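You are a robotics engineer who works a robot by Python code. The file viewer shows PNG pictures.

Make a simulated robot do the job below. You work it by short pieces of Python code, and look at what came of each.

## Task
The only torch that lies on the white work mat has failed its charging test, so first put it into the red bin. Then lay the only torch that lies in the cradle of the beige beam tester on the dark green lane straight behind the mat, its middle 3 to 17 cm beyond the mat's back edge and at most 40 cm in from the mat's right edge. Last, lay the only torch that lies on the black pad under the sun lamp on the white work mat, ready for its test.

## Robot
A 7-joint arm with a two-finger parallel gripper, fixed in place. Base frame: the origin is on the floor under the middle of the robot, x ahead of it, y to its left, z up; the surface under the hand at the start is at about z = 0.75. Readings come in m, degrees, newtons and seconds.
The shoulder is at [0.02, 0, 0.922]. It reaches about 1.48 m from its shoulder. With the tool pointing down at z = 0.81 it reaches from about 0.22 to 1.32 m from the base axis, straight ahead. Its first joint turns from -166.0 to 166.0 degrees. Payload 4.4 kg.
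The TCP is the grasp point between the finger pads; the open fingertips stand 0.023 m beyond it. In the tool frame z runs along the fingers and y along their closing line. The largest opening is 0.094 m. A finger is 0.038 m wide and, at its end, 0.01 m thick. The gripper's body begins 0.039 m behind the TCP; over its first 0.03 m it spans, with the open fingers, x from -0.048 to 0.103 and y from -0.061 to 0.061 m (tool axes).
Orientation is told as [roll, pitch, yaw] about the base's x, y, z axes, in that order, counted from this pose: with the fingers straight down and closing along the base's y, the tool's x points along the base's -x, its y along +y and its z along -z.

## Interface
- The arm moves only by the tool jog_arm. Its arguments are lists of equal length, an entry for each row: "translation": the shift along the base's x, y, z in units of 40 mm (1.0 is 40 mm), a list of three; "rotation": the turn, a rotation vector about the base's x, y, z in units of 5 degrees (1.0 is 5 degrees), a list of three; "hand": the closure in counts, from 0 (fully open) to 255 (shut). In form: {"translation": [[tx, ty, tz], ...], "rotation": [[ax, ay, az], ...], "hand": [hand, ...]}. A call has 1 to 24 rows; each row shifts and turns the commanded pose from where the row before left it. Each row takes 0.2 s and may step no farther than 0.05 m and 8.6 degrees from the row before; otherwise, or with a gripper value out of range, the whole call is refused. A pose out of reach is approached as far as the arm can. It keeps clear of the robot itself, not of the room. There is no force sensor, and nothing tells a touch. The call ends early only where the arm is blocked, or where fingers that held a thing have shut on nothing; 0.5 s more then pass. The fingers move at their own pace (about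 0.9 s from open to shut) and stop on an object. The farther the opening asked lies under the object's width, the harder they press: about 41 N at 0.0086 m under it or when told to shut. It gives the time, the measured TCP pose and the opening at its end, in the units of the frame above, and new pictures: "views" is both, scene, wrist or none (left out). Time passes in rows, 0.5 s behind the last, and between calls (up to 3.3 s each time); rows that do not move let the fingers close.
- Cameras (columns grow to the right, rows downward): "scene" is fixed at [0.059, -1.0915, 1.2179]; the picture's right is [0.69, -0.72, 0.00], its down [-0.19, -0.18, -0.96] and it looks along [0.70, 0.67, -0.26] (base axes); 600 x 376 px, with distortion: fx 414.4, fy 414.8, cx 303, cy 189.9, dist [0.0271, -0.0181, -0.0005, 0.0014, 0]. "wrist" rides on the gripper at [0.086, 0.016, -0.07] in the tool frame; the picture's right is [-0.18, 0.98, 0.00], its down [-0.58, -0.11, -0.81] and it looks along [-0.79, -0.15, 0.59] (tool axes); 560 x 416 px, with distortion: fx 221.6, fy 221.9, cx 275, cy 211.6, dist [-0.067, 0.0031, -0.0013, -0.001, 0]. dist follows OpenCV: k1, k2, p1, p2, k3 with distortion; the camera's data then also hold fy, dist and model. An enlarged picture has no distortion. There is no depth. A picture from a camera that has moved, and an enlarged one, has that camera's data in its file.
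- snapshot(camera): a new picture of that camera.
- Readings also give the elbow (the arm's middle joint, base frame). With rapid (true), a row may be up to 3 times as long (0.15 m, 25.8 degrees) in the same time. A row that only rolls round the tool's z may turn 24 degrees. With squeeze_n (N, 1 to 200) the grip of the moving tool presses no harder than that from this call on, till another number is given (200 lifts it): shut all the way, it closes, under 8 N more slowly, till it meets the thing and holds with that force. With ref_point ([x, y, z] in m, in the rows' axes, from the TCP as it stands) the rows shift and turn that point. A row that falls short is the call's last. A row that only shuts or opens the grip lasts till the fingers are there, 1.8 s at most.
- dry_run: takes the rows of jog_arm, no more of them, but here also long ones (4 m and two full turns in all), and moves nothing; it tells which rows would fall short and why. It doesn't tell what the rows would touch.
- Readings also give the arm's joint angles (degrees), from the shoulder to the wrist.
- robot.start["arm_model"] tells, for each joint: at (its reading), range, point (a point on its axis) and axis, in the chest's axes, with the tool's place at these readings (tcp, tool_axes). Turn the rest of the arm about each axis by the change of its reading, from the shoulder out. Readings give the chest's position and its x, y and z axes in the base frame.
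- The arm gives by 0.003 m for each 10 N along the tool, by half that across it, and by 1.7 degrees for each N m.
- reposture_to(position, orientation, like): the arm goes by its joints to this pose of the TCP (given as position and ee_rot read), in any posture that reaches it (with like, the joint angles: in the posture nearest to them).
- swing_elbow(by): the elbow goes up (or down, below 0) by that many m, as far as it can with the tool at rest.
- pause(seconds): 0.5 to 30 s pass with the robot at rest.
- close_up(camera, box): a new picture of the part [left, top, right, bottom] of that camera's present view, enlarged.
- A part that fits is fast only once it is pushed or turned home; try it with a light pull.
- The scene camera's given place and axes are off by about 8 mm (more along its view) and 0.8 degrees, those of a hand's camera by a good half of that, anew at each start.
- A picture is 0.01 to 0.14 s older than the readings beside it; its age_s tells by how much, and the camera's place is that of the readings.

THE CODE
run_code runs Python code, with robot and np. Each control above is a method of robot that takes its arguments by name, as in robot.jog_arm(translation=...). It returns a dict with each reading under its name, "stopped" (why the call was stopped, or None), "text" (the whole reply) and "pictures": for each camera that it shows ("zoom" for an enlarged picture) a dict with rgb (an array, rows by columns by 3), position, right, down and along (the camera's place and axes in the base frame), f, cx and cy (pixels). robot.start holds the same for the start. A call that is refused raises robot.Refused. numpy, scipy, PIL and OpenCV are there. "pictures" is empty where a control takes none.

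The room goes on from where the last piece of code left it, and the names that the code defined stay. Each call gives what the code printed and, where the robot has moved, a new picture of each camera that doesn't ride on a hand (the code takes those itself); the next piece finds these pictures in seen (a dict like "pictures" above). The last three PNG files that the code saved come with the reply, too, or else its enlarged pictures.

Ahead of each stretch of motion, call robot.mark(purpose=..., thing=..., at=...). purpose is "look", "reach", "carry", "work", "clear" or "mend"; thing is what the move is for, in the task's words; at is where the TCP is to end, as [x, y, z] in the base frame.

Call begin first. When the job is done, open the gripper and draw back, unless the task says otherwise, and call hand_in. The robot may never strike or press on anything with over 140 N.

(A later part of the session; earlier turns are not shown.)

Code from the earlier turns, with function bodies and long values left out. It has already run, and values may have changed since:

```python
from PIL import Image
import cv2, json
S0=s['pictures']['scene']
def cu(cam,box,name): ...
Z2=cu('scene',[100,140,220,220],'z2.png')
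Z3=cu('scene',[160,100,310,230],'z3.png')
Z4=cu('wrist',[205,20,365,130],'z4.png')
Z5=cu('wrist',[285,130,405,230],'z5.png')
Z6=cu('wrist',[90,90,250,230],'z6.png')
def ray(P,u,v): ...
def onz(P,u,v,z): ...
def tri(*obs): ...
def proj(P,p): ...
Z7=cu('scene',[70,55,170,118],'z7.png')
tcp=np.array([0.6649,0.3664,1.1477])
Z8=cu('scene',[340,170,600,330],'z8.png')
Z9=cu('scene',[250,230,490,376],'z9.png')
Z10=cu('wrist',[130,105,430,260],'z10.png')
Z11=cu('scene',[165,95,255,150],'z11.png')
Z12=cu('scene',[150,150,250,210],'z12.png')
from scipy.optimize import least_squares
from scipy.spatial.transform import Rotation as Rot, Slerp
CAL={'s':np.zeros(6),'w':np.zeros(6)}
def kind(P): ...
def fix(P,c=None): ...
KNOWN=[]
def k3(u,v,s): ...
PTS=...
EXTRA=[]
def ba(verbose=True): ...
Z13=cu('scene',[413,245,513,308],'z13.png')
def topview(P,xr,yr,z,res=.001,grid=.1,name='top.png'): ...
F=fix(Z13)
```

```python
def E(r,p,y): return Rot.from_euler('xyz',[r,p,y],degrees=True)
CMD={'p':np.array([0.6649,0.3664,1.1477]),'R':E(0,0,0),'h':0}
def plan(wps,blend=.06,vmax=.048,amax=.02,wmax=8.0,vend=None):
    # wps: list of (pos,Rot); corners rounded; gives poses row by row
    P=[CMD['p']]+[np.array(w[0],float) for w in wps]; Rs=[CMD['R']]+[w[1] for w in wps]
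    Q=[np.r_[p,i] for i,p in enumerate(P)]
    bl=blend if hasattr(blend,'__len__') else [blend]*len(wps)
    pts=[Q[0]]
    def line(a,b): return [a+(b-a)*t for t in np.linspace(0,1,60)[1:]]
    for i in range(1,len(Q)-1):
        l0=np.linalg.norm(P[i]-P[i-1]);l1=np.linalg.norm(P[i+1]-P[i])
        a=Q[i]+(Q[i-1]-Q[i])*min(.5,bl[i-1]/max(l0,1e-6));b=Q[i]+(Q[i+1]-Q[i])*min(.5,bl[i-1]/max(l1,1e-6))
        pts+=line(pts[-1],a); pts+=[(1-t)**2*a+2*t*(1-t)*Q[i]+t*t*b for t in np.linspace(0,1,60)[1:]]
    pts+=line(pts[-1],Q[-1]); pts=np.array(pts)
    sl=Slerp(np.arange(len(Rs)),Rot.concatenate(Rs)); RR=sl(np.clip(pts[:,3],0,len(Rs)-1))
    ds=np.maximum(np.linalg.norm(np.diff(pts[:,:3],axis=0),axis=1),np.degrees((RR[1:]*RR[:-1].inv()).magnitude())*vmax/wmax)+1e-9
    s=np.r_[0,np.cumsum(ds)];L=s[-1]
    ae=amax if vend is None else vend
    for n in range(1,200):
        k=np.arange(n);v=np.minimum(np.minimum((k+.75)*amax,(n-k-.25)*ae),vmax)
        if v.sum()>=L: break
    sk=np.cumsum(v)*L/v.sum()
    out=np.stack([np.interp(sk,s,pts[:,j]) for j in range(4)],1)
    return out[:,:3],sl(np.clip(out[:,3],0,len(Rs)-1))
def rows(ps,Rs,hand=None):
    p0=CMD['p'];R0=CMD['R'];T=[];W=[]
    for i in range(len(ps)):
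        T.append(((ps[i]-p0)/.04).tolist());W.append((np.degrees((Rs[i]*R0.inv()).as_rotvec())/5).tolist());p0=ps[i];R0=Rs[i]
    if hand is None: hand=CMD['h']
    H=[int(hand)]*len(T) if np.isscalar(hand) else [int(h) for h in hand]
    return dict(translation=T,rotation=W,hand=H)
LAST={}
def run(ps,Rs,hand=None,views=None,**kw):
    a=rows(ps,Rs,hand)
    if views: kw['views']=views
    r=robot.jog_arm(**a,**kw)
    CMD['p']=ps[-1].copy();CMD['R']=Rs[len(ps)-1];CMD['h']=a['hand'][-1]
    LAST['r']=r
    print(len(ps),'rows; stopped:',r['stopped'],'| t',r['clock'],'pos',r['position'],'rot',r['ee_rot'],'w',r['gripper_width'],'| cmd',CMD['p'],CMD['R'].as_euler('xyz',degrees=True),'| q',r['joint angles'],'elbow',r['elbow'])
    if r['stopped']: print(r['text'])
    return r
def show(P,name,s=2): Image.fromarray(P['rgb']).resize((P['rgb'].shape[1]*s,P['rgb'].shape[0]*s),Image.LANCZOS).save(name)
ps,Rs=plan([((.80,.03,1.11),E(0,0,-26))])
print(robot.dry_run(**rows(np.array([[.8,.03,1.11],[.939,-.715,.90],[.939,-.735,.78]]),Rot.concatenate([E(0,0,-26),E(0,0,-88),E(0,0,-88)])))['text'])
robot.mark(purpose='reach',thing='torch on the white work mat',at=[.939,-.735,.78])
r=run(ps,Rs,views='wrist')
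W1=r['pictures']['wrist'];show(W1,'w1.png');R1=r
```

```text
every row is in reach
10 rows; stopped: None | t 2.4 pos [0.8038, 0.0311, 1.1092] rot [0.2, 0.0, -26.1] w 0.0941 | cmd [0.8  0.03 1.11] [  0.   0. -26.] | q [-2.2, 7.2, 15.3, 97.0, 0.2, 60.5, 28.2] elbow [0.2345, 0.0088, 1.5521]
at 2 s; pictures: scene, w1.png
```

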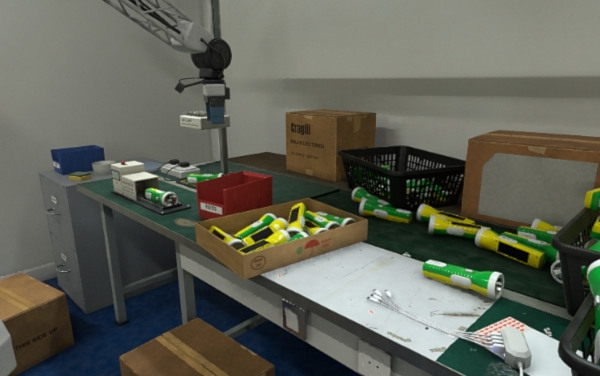

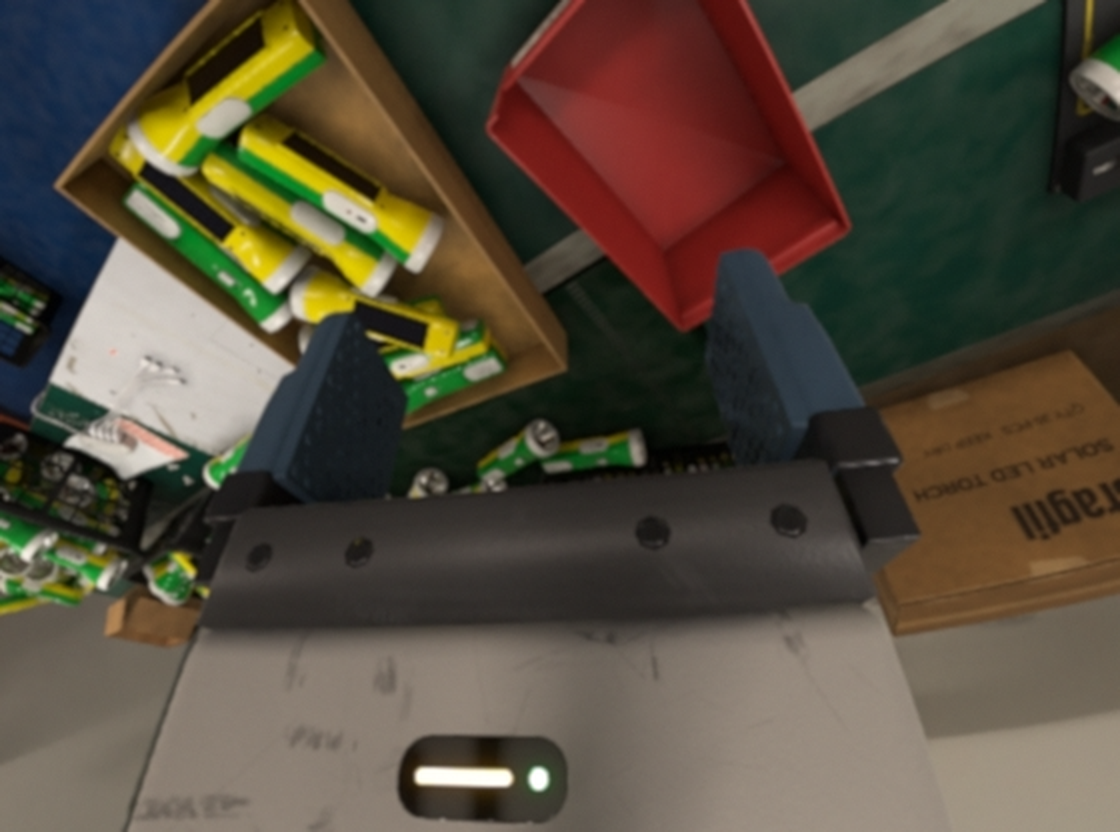

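```python
r=robot.snapshot(camera='wrist');print(r['text']);W1=r['pictures']['wrist']
def cu(cam,box,name,s=2):
    r=robot.close_up(camera=cam,box=box)
    p=r['pictures']['zoom'];show(p,name,s);return p
Z20=cu('wrist',[225,0,445,175],'z20.png')
Z21=cu('scene',[155,68,255,131],'z21.png')
Z22=cu('scene',[185,162,285,225],'z22.png')
print(Z20['position'],W1['position'],R1['pictures']['wrist']['position'])
```

```text
taken
[0.7312 0.0836 1.1796] [0.7312 0.0836 1.1796] [0.7312 0.0836 1.1796]
at 2 s; pictures: z20.png, z21.png, z22.png
```

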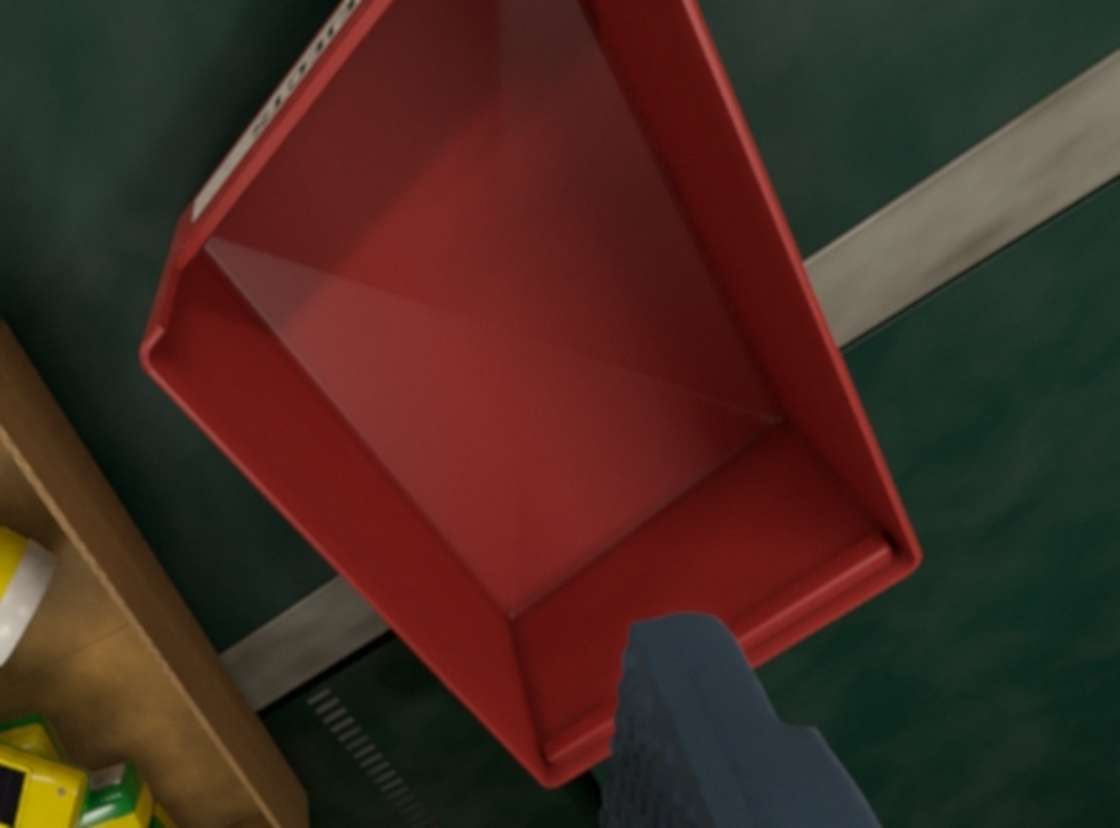

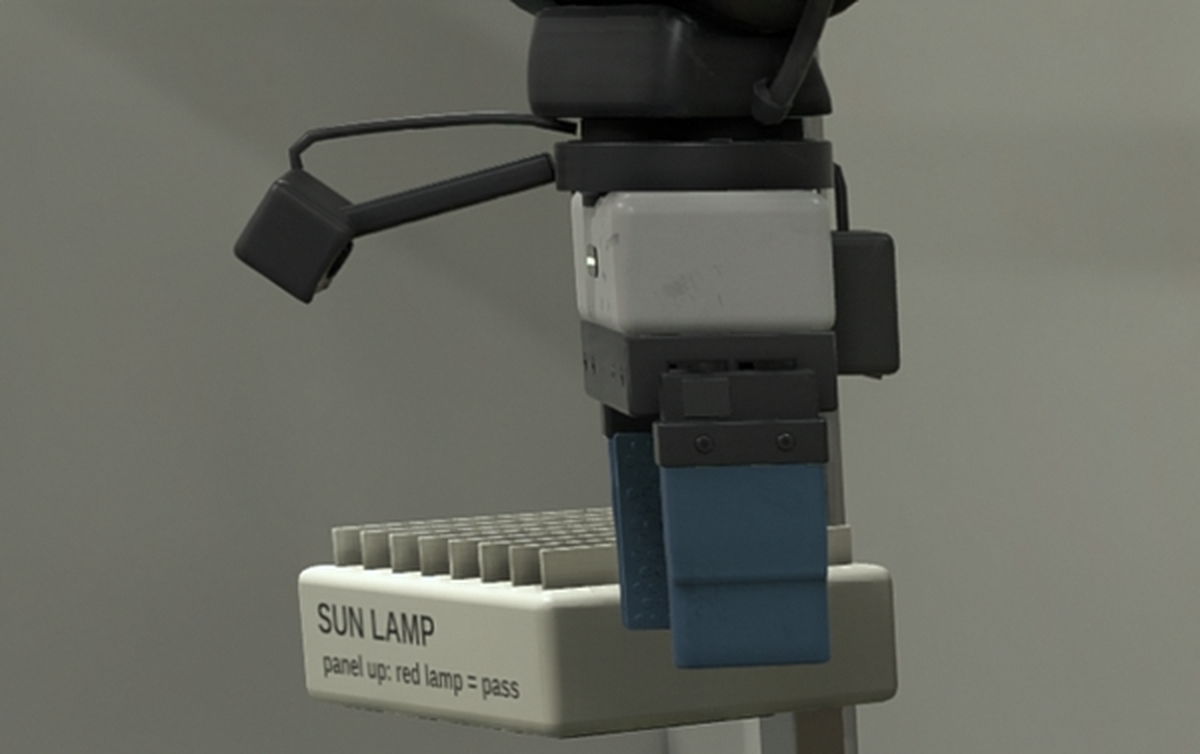

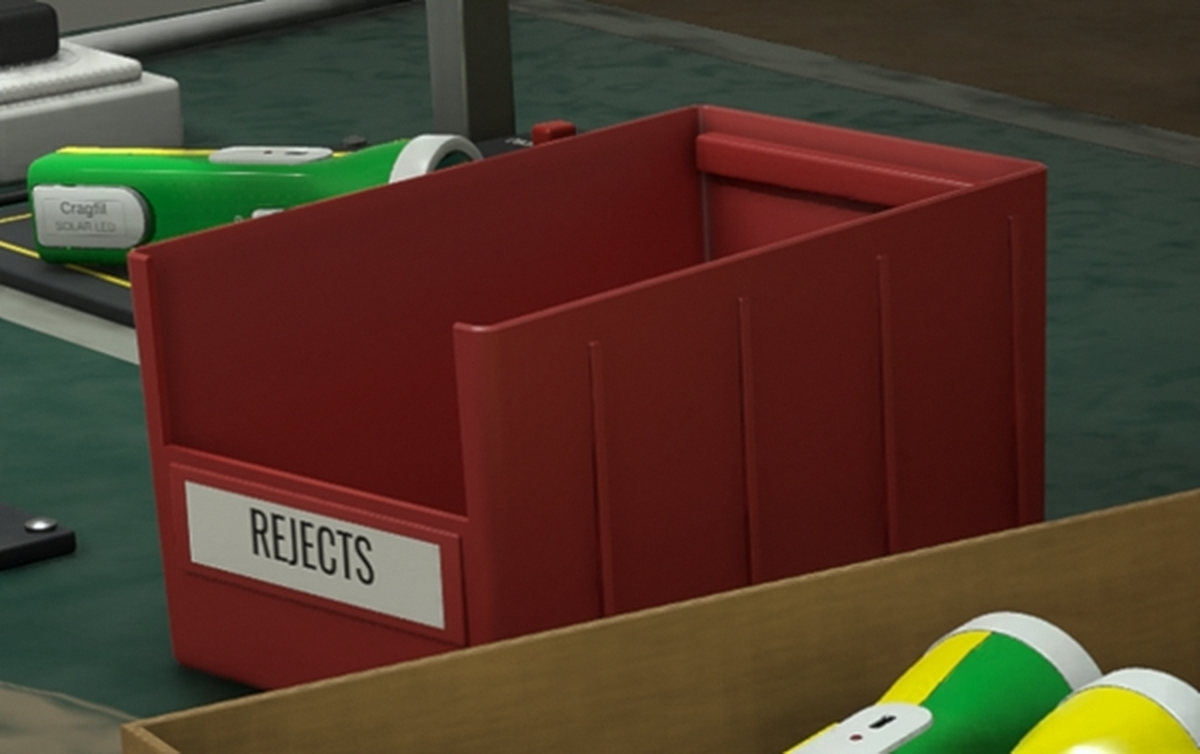

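```python
def o2(P,u,v,s=2): return (P,*k3(u,v,s))
def pose(r): return np.array(r['position']),E(*r['ee_rot'])
p1,Rr=pose(R1)
KNOWN.append((*o2(Z21,677,669),p1+Rr.apply([-.019,-.057,-.023]),3))
KNOWN.append((*o2(Z21,831,663),p1+Rr.apply([.019,-.057,-.023]),3))
PTS['binTFR']=[o2(Z22,486,329),(Z6,97,207),o2(Z20,143,358)]
PTS['binTFL']=[o2(Z22,130,252),(Z6,266,151)]
PTS['binTBL']=[o2(Z22,702,106),(Z6,442,355),o2(Z20,920,564)]
PTS['binTBR']=[o2(Z22,1046,165),o2(Z20,549,787)]
PTS['labelTR']=[o2(Z22,440,547),(Z6,153,142),o2(Z20,195,220)]
X=ba()
for n,(u,v) in dict(fFR=(207,243),fBR=(511,617),fBL=(783,420)).items(): print(n,onz(fix(Z20),*k3(u,v,2),.754))
F=fix(Z13)
print('head c',onz(F,*k3(1537,738,3),.779),'label tail',onz(F,*k3(280,292,3),.788),'switch',onz(F,*k3(1005,455,3),.797))
```

```text
cost 7.966503831368473 s [ 0.1984 -0.6571  0.2678] [-0.0064  0.0004 -0.0065] w [ 0.0835 -0.0667  0.0594] [0.0015 0.0025 0.002 ]
screwF [0.7072 0.2569 0.7581] [[0.6, -0.3], [0.1, -0.4]]
screwB [0.812  0.2562 0.7583] [[0.6, -0.5], [0.1, -0.6]]
hoodTF [0.7107 0.4689 0.8364] [[-1.1, 0.4], [-0.1, 0.5]]
hoodTB [0.8094 0.4683 0.8385] [[0.5, -0.3], [0.1, -0.3]]
hoodBF [0.7115 0.4698 0.7566] [[0.3, -0.1], [0.0, -0.2]]
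binTFR [ 0.7974 -0.0113  0.8731] [[-0.4, 0.5], [-0.7, 0.2], [0.8, 0.3]]
binTFL [0.7784 0.1347 0.8731] [[-0.2, 0.2], [-0.0, 0.4]]
binTBL [1.0073 0.1637 0.8738] [[0.4, 0.4], [-1.3, -0.1], [1.0, -0.0]]
padsw [1.1492 0.4446 0.8003] [[-0.1, 0.1], [-0.0, 0.2]]
padscrewL [0.9828 0.6316 0.7612] [[0.3, -0.3], [0.1, -0.5]]
binTBR [1.0248 0.0175 0.8747] [[-0.1, 0.1], [0.0, 0.1]]
labelTR [0.7919 0.0087 0.8087] [[-0.7, 0.1], [0.3, -0.0], [-0.3, 0.7]]
[[1.4, -1.4], [2.3, 2.1], [-2.2, -2.7], [-1.5, 2.9], [3.2, 0.1], [-1.3, -0.2], [-0.8, 0.2], [-1.1, 0.2], [1.2, -1.2], [-0.3, -1.4]]
fFR [ 0.808  -0.0026  0.754 ]
fBR [1.0194 0.0224 0.754 ]
fBL [1.0039 0.1564 0.754 ]
head c [ 0.928  -0.8223  0.779 ] label tail [ 0.9217 -0.6594  0.788 ] switch [ 0.9218 -0.7578  0.797 ]
at 2 s; pictures: none, as the robot has not moved
```

```python
ps,Rs=plan([((.91,-.56,1.02),E(0,0,-74)),((.931,-.728,.875),E(0,0,-88))],blend=.2,vend=.012)
r=run(ps,Rs,views='wrist');R2=r
W2=robot.snapshot(camera='wrist')['pictures']['wrist'];show(W2,'w2.png')
Z23=cu('wrist',[130,10,430,240],'z23.png')
print(W2['position'],Z23['position'],r['pictures']['wrist']['position'])
```

```text
20 rows; stopped: None | t 6.9 pos [0.9321, -0.7273, 0.8751] rot [-0.3, 0.0, -87.7] w 0.0941 | cmd [ 0.931 -0.728  0.875] [  0.   0. -88.] | q [38.6, 50.1, 10.6, 53.5, -0.2, 66.1, 49.3] elbow [0.4733, -0.3607, 1.2601]
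[ 0.942  -0.6412  0.9444] [ 0.942  -0.6412  0.9444] [ 0.942  -0.6412  0.9444]
at 7 s; pictures: scene, w2.png, z23.png
```

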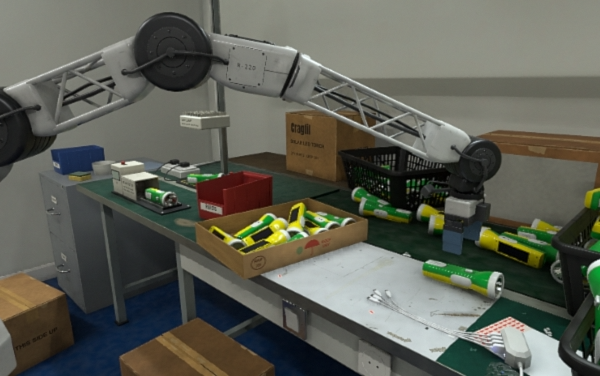

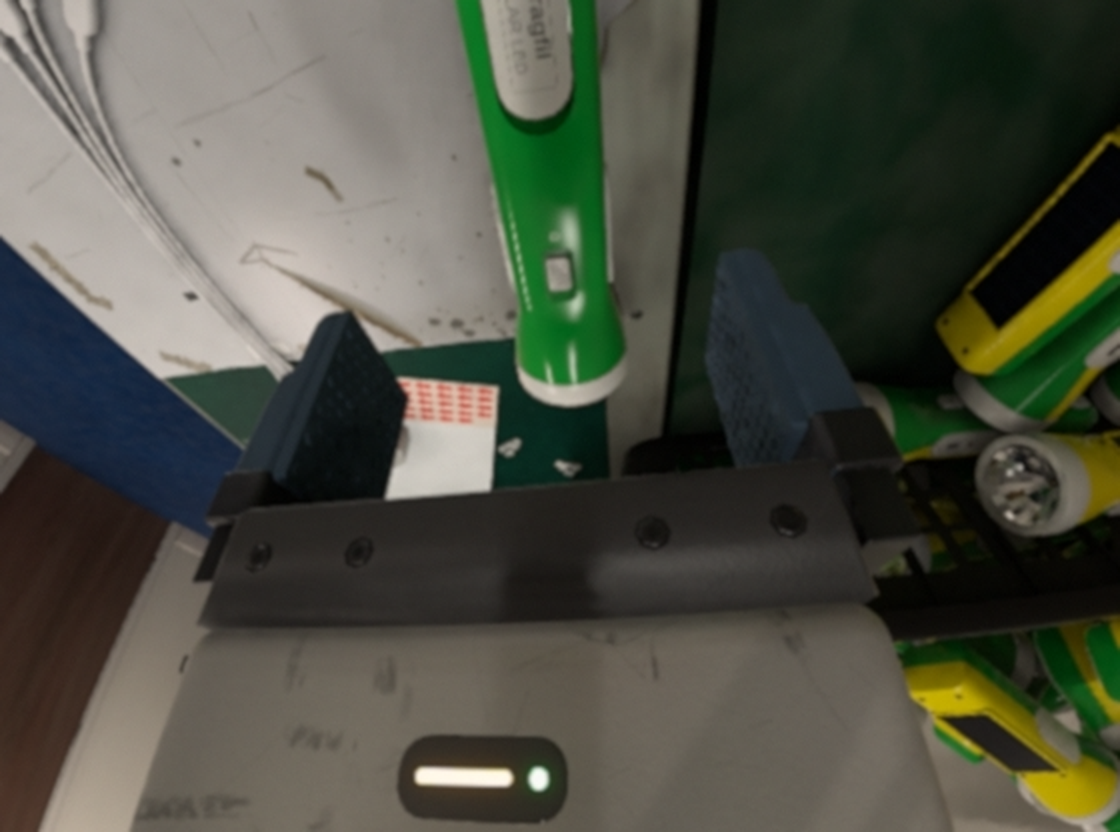

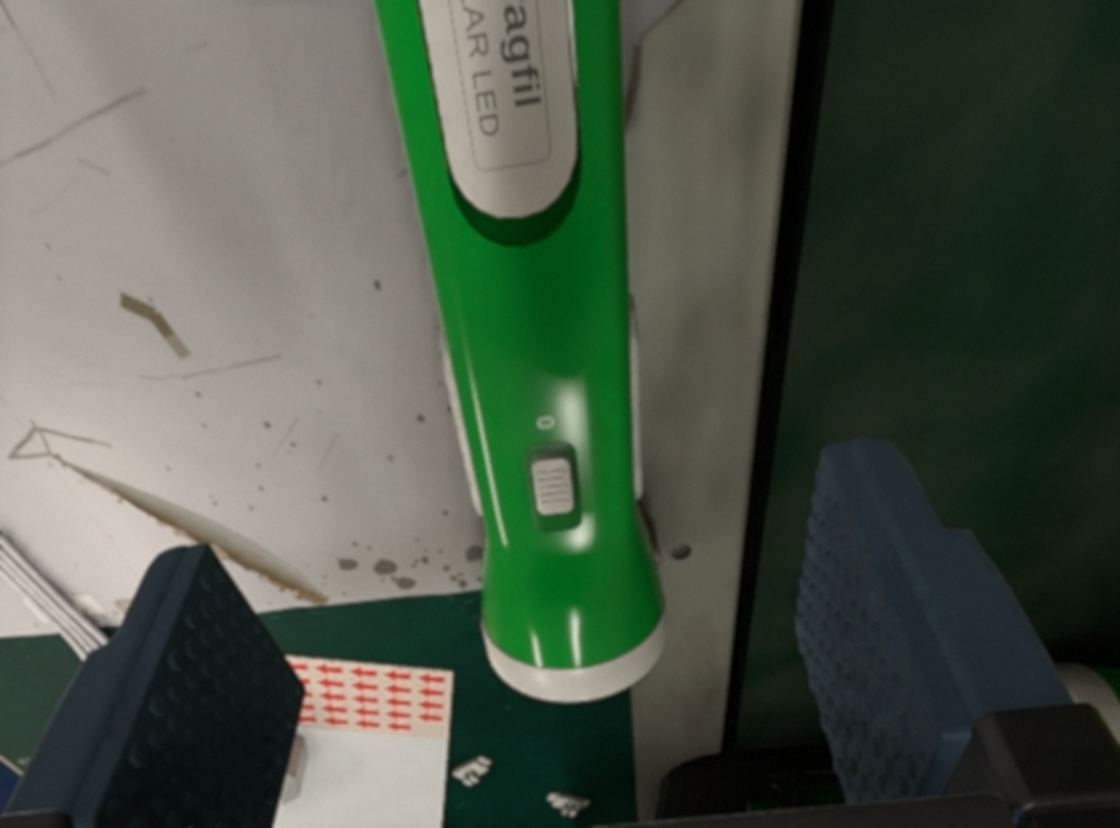

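```python
Z24=cu('scene',[405,195,505,258],'z24.png')
PTS['t1sw']=[o2(Z13,1005,455,3),o2(Z23,552,486)]
PTS['t1O']=[o2(Z13,890,447,3),o2(Z23,545,423)]
PTS['dot']=[o2(Z13,586,793,3),o2(Z23,377,286)]
PTS['dot2']=[o2(Z13,861,888,3),o2(Z23,420,418)]
PTS['scr']=[o2(Z13,293,968,3),o2(Z23,122,299)]
PTS['blot']=[o2(Z13,1186,1120,3),o2(Z23,385,567)]
X=ba()
F=fix(Z23)
print('label tip',[onz(F,*k3(515,217,2),z) for z in (.786,.79)],'label top',onz(F,*k3(497,2,2),.787))
print('head top',onz(F,*k3(573,702,2),.808))
print('head sides',onz(F,*k3(482,625,2),.779),onz(F,*k3(665,615,2),.779))
print('body sides',onz(F,*k3(376,2,2),.778),onz(F,*k3(621,2,2),.778),onz(F,*k3(432,290,2),.783),onz(F,*k3(629,290,2),.783))
print('pad sides',onz(F,*k3(458,440,2),.782),onz(F,*k3(640,430,2),.782))
print('strip',onz(F,*k3(803,2,2),.75),onz(F,*k3(725,720,2),.75),onz(F,*k3(833,2,2),.75),onz(F,*k3(632,720,2),.75),onz(F,*k3(640,48,2),.75),onz(F,*k3(680,2,2),.75),'mat right',onz(F,*k3(420,596,2),.75))
```

```text
cost 9.32307992180829 s [ 0.2301 -0.7824  0.2848] [-0.0059  0.0001  0.0012] w [ 0.1054 -0.1394 -0.0344] [0.0017 0.0025 0.0019]
screwF [0.7065 0.2567 0.7599] [[0.2, -0.1], [0.0, -0.2]]
screwB [0.8109 0.256  0.7601] [[0.5, -0.4], [0.1, -0.5]]
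hoodTF [0.7099 0.468  0.8379] [[-1.3, 0.5], [-0.1, 0.6]]
hoodTB [0.8081 0.4674 0.84  ] [[0.4, -0.3], [0.0, -0.3]]
hoodBF [0.7106 0.4688 0.7585] [[0.1, -0.0], [0.0, -0.1]]
binTFR [ 0.7967 -0.011   0.8744] [[-0.1, 0.3], [-0.8, 0.2], [0.9, 0.0]]
binTFL [0.7777 0.1348 0.8743] [[-0.3, 0.3], [-0.1, 0.4]]
binTBL [1.0052 0.1634 0.8752] [[1.0, 0.3], [-2.1, -0.3], [1.6, -0.4]]
padsw [1.1457 0.4437 0.8021] [[-0.1, 0.1], [-0.0, 0.2]]
padscrewL [0.9799 0.6293 0.7635] [[0.3, -0.3], [0.1, -0.4]]
binTBR [1.0224 0.0178 0.8761] [[0.1, -0.1], [-0.0, -0.2]]
labelTR [0.7911 0.0089 0.8103] [[-0.4, 0.1], [0.2, 0.1], [-0.1, 0.3]]
t1sw [ 0.9294 -0.7498  0.7941] [[-0.1, 0.1], [0.1, 0.2]]
t1O [ 0.9295 -0.7354  0.7904] [[0.3, -0.1], [-0.3, -0.3]]
dot [ 0.89   -0.7171  0.7503] [[0.1, -0.0], [-0.1, -0.1]]
dot2 [ 0.8909 -0.7526  0.7502] [[-0.1, 0.0], [0.1, 0.1]]
scr [ 0.8253 -0.711   0.75  ] [[-0.6, -0.0], [0.5, 0.4]]
blot [ 0.8636 -0.8039  0.7509] [[-0.0, 0.0], [0.1, 0.1]]
[[1.3, -1.5], [2.3, 2.0], [-2.5, -2.4], [-1.7, 3.2], [2.7, 0.1], [-1.4, -0.2], [-1.3, 0.3], [-1.2, 0.3], [2.3, -1.2], [1.2, -1.5]]
label tip [array([ 0.9295, -0.6961,  0.786 ]), array([ 0.9299, -0.6948,  0.79  ])] label top [ 0.9319 -0.6669  0.787 ]
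head top [ 0.9267 -0.8161  0.808 ]
head sides [ 0.8985 -0.8087  0.779 ] [ 0.9571 -0.8124  0.779 ]
body sides [ 0.9115 -0.6653  0.778 ] [ 0.9514 -0.6712  0.778 ] [ 0.91   -0.7073  0.783 ] [ 0.9503 -0.7133  0.783 ]
pad sides [ 0.907  -0.7419  0.782 ] [ 0.9515 -0.7456  0.782 ]
strip [ 0.9873 -0.6809  0.75  ] [ 0.9852 -0.9107  0.75  ] [ 0.9929 -0.6817  0.75  ] [ 0.9443 -0.9051  0.75  ] [ 0.9561 -0.6828  0.75  ] [ 0.964  -0.6774  0.75  ] mat right [ 0.8715 -0.8195  0.75  ]
at 7 s; pictures: z24.png
```

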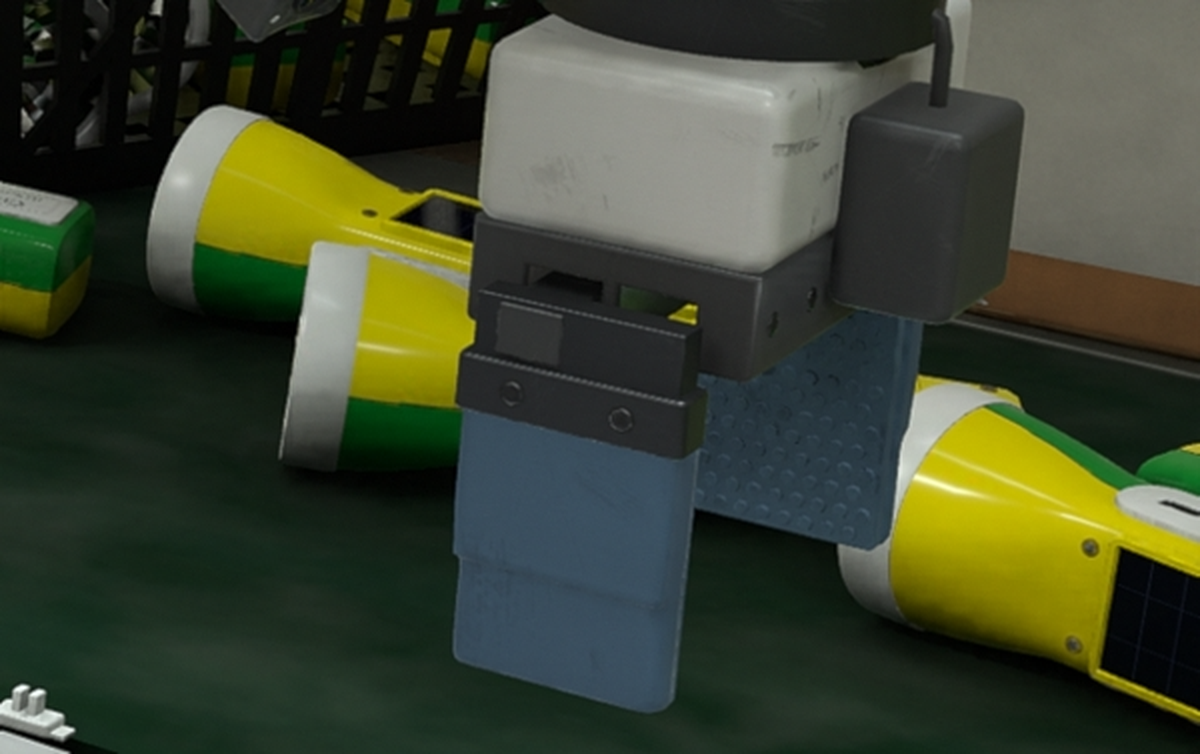

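```python
g1=np.array([.9292,-.740,.781])
robot.mark(purpose='reach',thing='torch on the white work mat',at=g1.tolist())
ps,Rs=plan([(g1,E(0,0,-91.5))],amax=.015,vend=.008)
n=len(ps)
ps=np.vstack([ps,ps[-1:]]);Rs=Rot.concatenate([Rs,Rs[n-1]])
r=run(ps,Rs,hand=[0]*n+[255],views='wrist',squeeze_n=35)
show(r['pictures']['wrist'],'w3.png')
Z=cu('scene',[400,220,530,310],'z.png')
```

```text
7 rows; stopped: None | t 10.3 pos [0.9301, -0.7392, 0.7806] rot [-0.1, -0.3, -91.7] w 0.0424 | cmd [ 0.9292 -0.74    0.781 ] [  0.    0.  -91.5] | q [39.1, 53.9, 12.4, 52.4, -0.3, 61.2, 52.8] elbow [0.4868, -0.382, 1.2114]
at 10 s; pictures: scene, w3.png, z.png
```

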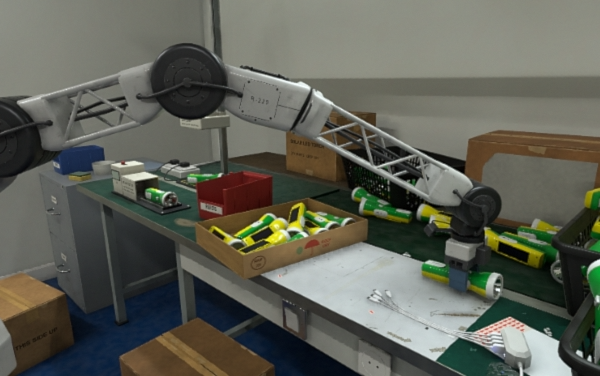

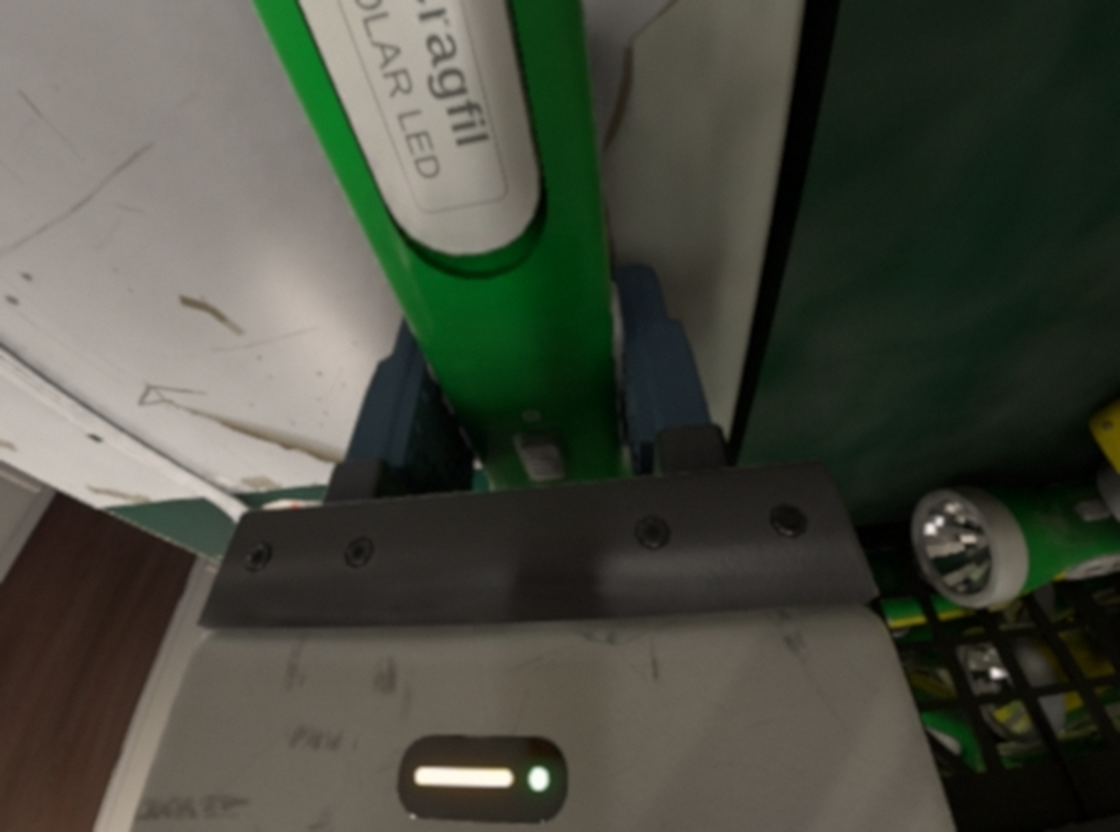

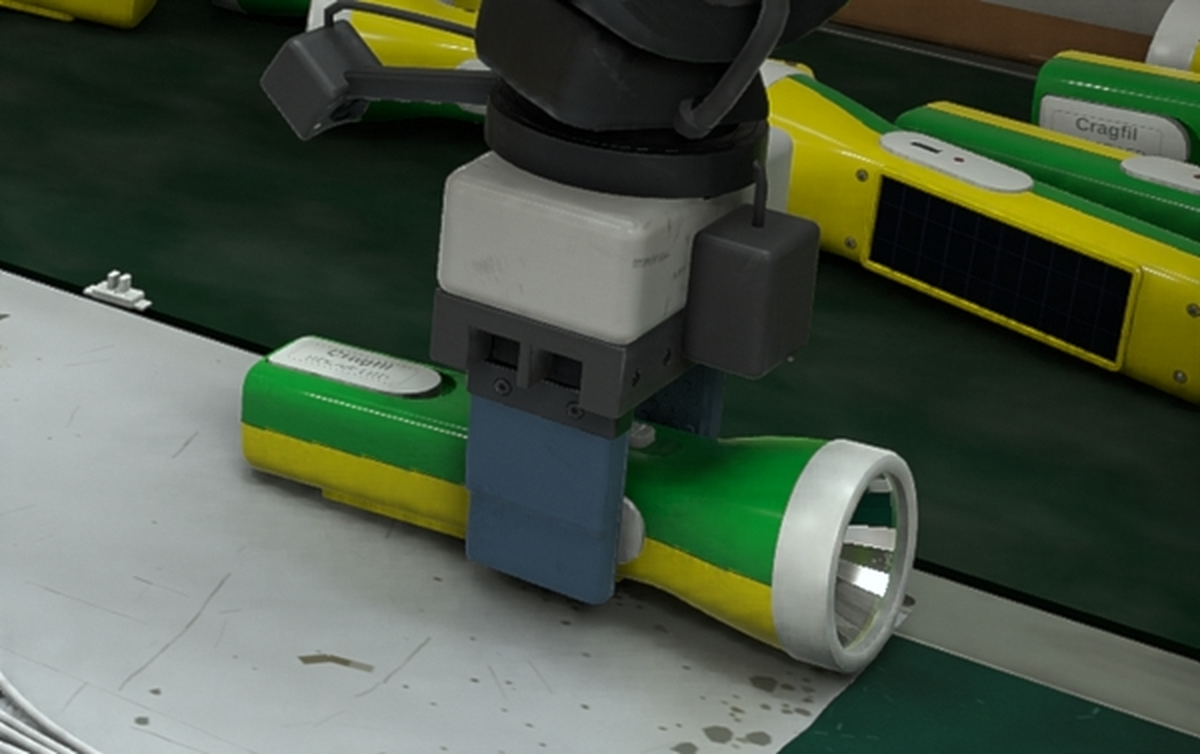

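```python
b1=np.array([.903,.0765,.7865])
robot.mark(purpose='carry',thing='failed torch from the white work mat, into the red bin',at=b1.tolist())
ps,Rs=plan([((.925,-.72,.985),E(0,0,-85)),((.903,.0765,.995),E(0,0,7.2)),((.903,.0765,.925),E(0,0,7.2))],blend=[.14,.05],vmax=.0495)
print(len(ps))
assert len(ps)<=24
r=run(ps,Rs,views='wrist')
W4=r['pictures']['wrist'];show(W4,'w4.png')
Z25=cu('scene',[170,120,310,225],'z.png')
```

```text
24
24 rows; stopped: None | t 15.5 pos [0.9027, 0.0775, 0.9226] rot [0.2, 0.2, 7.0] w 0.0424 | cmd [0.903  0.0765 0.925 ] [0.  0.  7.2] | q [-4.9, 20.5, 20.5, 88.9, 0.2, 50.3, -2.3] elbow [0.3962, 0.0338, 1.4597]
at 15 s; pictures: scene, w4.png, z.png
```

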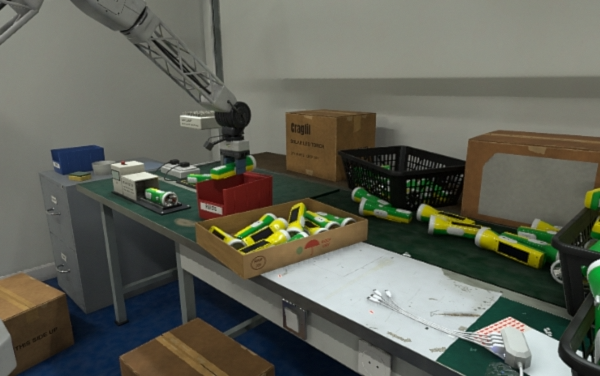

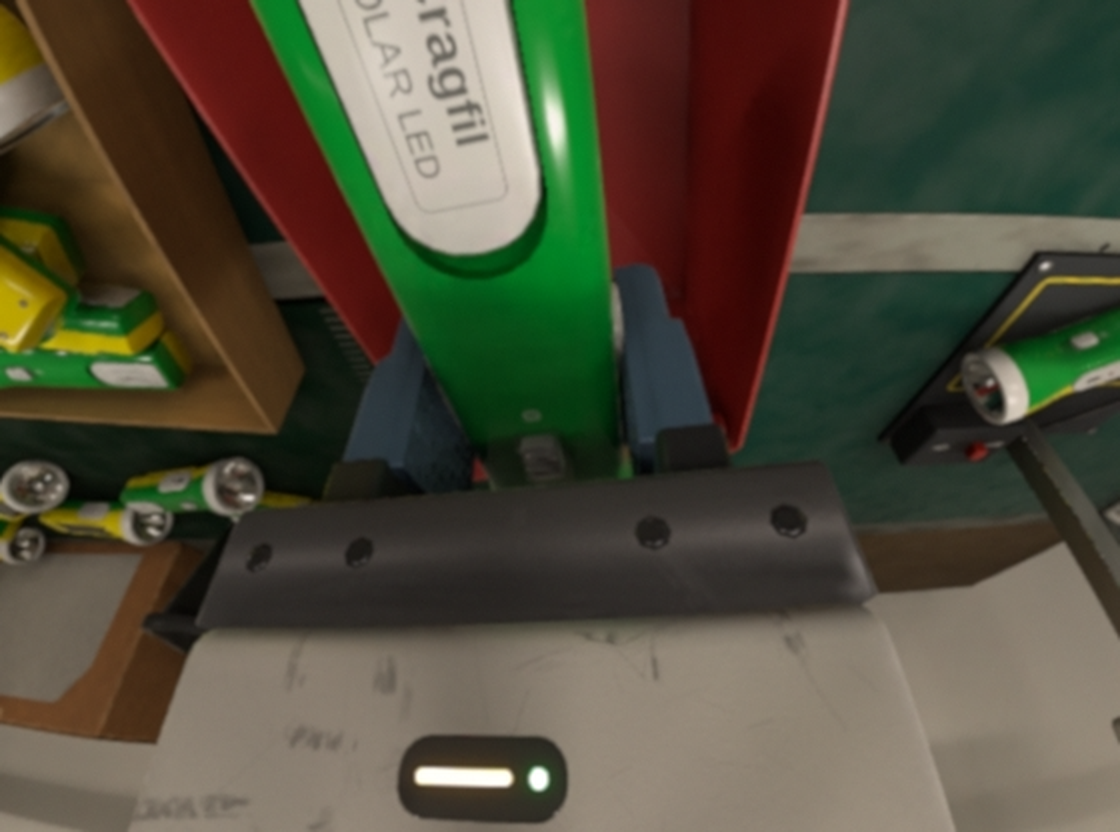

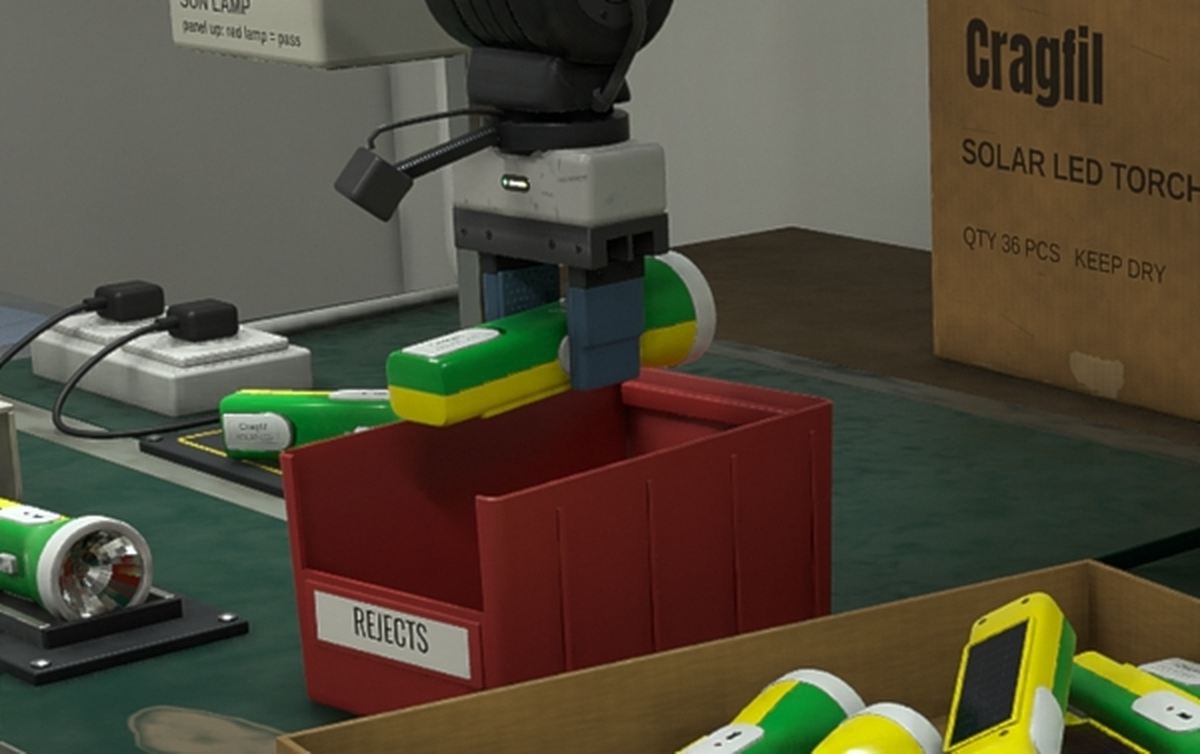

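```python
F=fix(W4);pp,RR=pose(r)
for u,v in [(843,2),(742,450),(150,2),(375,362)]: print(RR.inv().apply(onz(F,*k3(u,v,2),.875)-pp))
Z26=cu('wrist',[430,110,560,260],'z26.png')
Z27=cu('wrist',[300,100,420,240],'z27.png')
print(tri((F,*k3(681,297,2)),(fix(Z20),*k3(783,420,2))))
```

```text
[-0.0585  0.0732 -0.0481]
[ 0.1119  0.0761 -0.0475]
[-0.087  -0.0681 -0.0477]
[ 0.0221 -0.0716 -0.0473]
(array([0.9947, 0.1538, 0.7672]), [0.0002, 0.0002])
at 15 s; pictures: z26.png, z27.png
```

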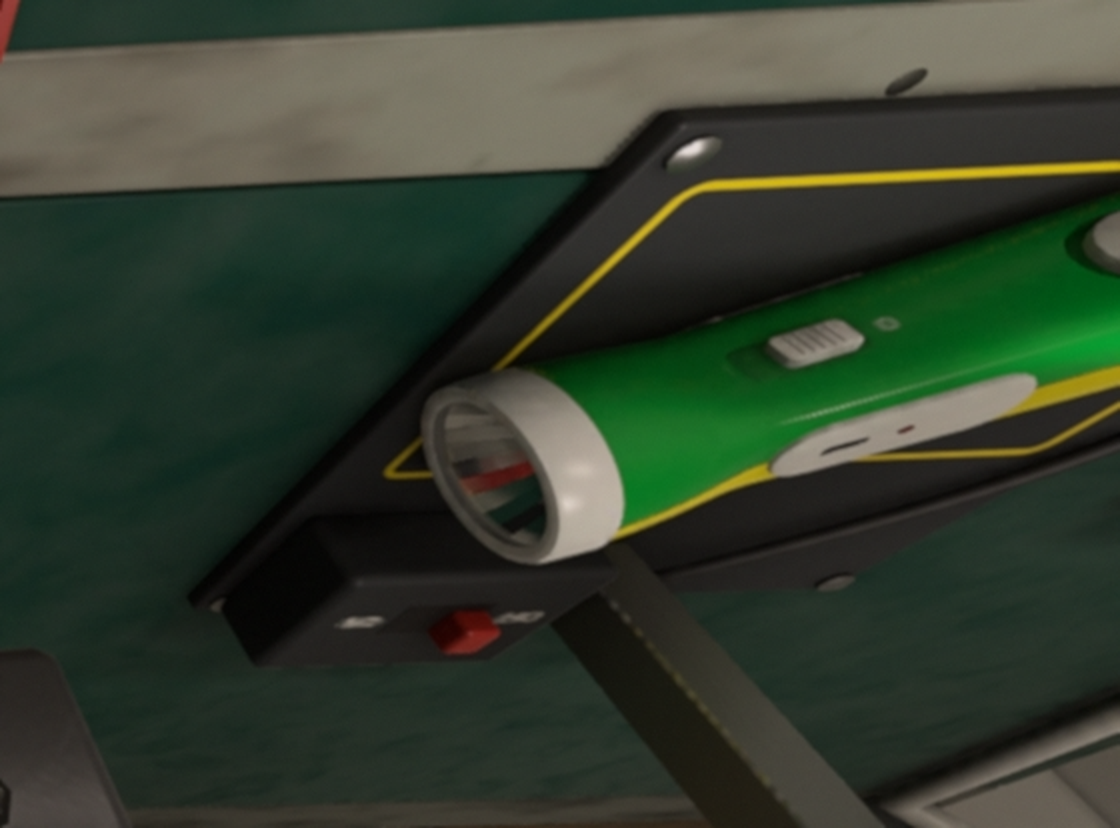

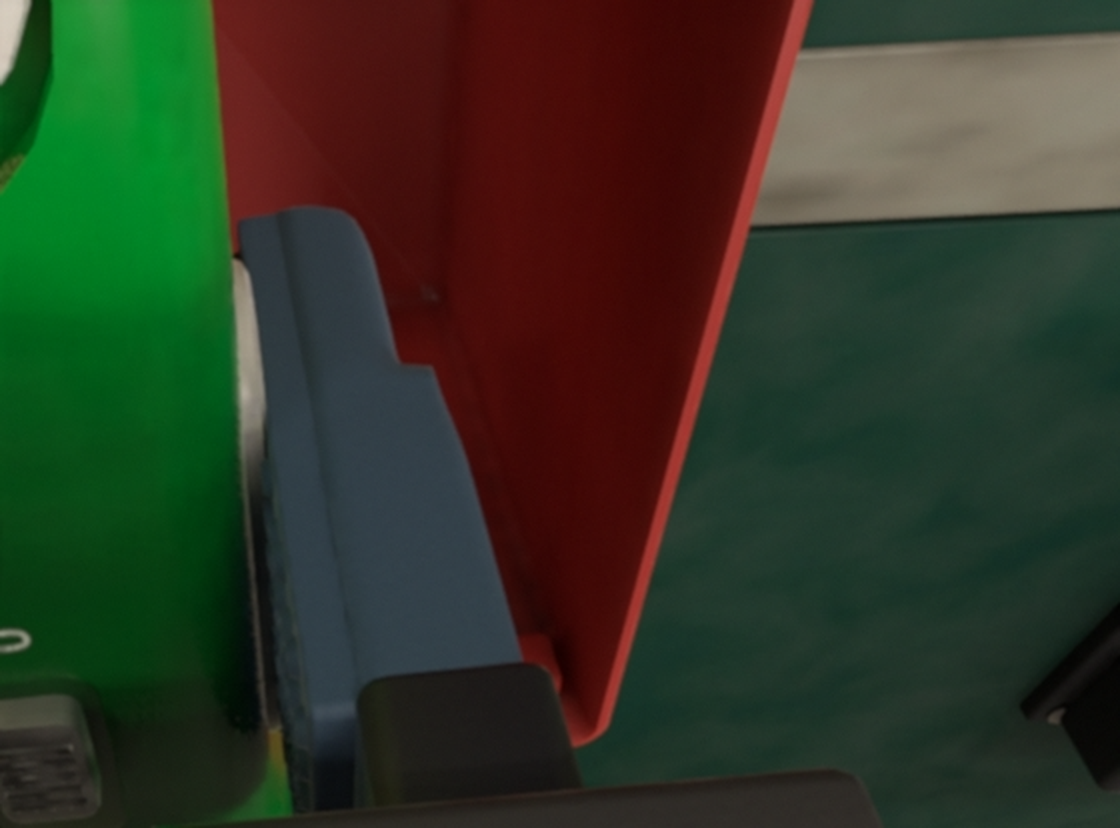

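```python
def hold(ps,Rs,k=1):
    n=len(ps); return np.vstack([ps]+[ps[-1:]]*k),Rot.concatenate([Rs]+[Rs[n-1]]*k),n
b1=np.array([.902,.0775,.787])
robot.mark(purpose='carry',thing='failed torch from the white work mat, into the red bin',at=b1.tolist())
ps,Rs,n=hold(*plan([(b1,E(0,0,7.2))],amax=.016,vend=.007))
r=run(ps,Rs,hand=[255]*n+[78],views='wrist')
W5=r['pictures']['wrist'];show(W5,'w5.png')
Z=cu('scene',[170,120,310,225],'z.png')
```

```text
9 rows; stopped: None | t 17.7 pos [0.9026, 0.0777, 0.7864] rot [-0.1, 0.0, 7.0] w 0.0652 | cmd [0.902  0.0775 0.787 ] [0.  0.  7.2] | q [-5.0, 27.3, 22.2, 90.0, -0.1, 40.6, -1.9] elbow [0.4628, 0.0384, 1.4051]
at 18 s; pictures: scene, w5.png, z.png
```

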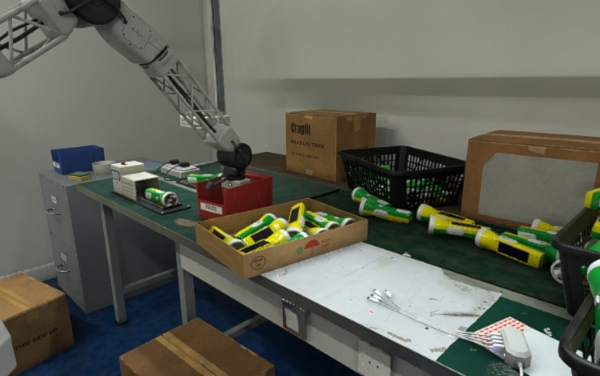

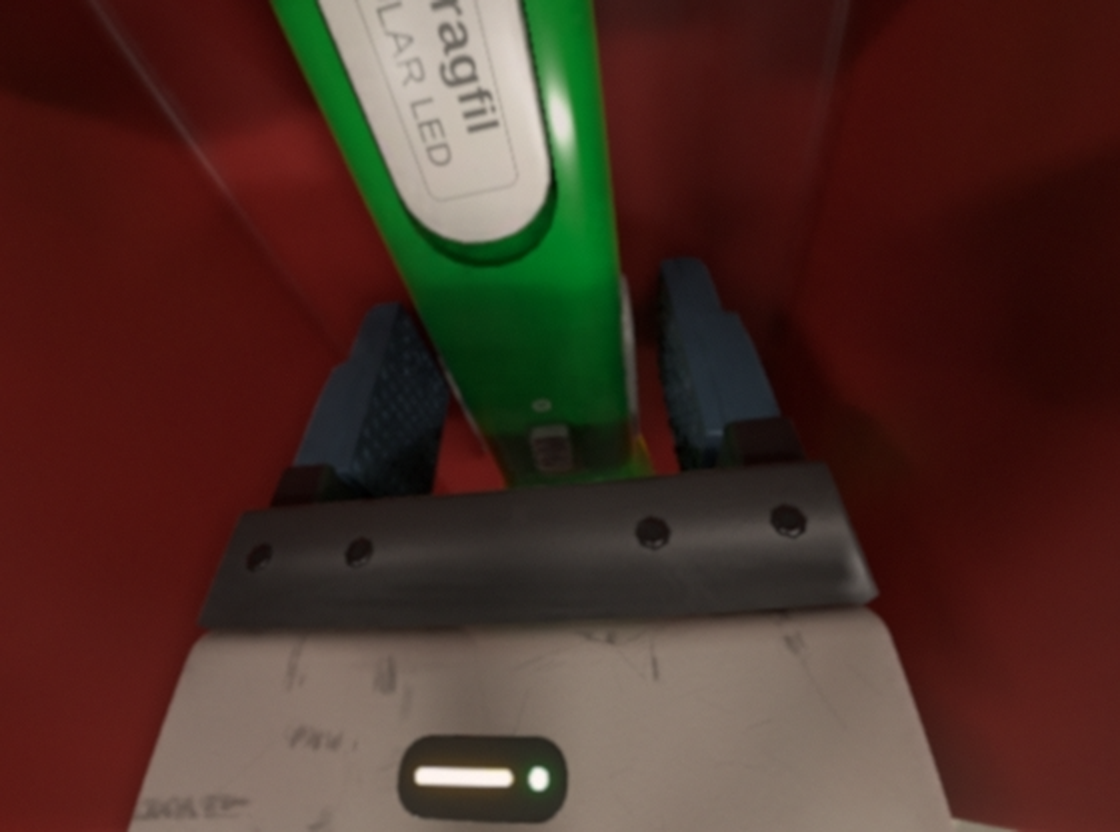

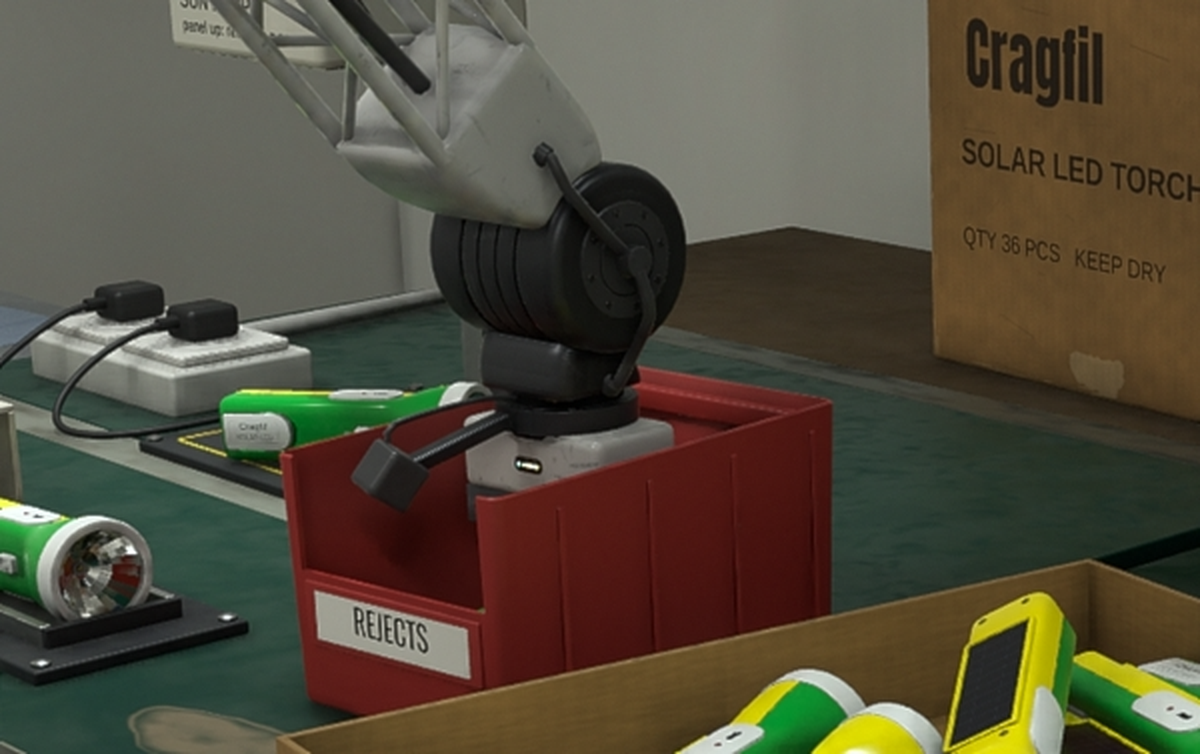

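```python
print('rail end front',tri((fix(Z2),310,319),(fix(Z4),97,181)),'rail end back',tri((fix(Z2),402,297),(fix(Z4),137,316)))
ps,Rs=plan([((.902,.0775,.97),E(0,0,7.2)),((.768,.335,.955),E(0,0,80)),((.763,.368,.882),E(0,0,88))],blend=[.06,.08],vend=.012)
print(np.c_[ps,Rs.as_euler('xyz',degrees=True)[:,2]])
robot.mark(purpose='reach',thing='torch in the cradle of the beam tester',at=[.763,.387,.795])
r=run(ps,Rs,views='wrist');R6=r
W6=r['pictures']['wrist'];show(W6,'w6.png')
Z28=cu('wrist',[150,0,430,210],'z28.png')
Z29=cu('scene',[105,155,205,218],'z29.png')
```

```text
rail end front (array([0.7207, 0.2781, 0.7689]), [0.0006, 0.0006]) rail end back (array([0.7968, 0.2767, 0.769 ]), [0.0008, 0.0008])
[[ 0.902   0.0775  0.8014  7.2   ]
 [ 0.902   0.0775  0.8349  7.2   ]
 [ 0.902   0.0775  0.881   7.2   ]
 [ 0.9013  0.0788  0.9269  7.2   ]
 [ 0.8919  0.0969  0.9595  8.9519]
 [ 0.8833  0.1135  0.966  16.6239]
 [ 0.8705  0.138   0.9665 24.2959]
 [ 0.8564  0.1651  0.9649 31.9679]
 [ 0.8423  0.1922  0.9633 39.6399]
 [ 0.8282  0.2194  0.9617 47.3119]
 [ 0.814   0.2465  0.9602 54.9839]
 [ 0.8002  0.2732  0.9584 62.6559]
 [ 0.7894  0.2945  0.9554 70.3279]
 [ 0.7814  0.311   0.951  77.9999]
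 [ 0.7689  0.3399  0.9346 82.1242]
 [ 0.7648  0.3562  0.9082 85.1326]
 [ 0.7635  0.3645  0.8898 87.1398]
 [ 0.763   0.368   0.882  88.    ]]
18 rows; stopped: None | t 21.7 pos [0.7627, 0.366, 0.8777] rot [-0.1, 0.3, 87.8] w 0.0652 | cmd [0.763 0.368 0.882] [ 0.  0. 88.] | q [-26.3, 17.8, 22.7, 95.6, -0.4, 44.0, -61.2] elbow [0.3424, 0.1584, 1.4691]
at 22 s; pictures: scene, w6.png, z28.png, z29.png
```

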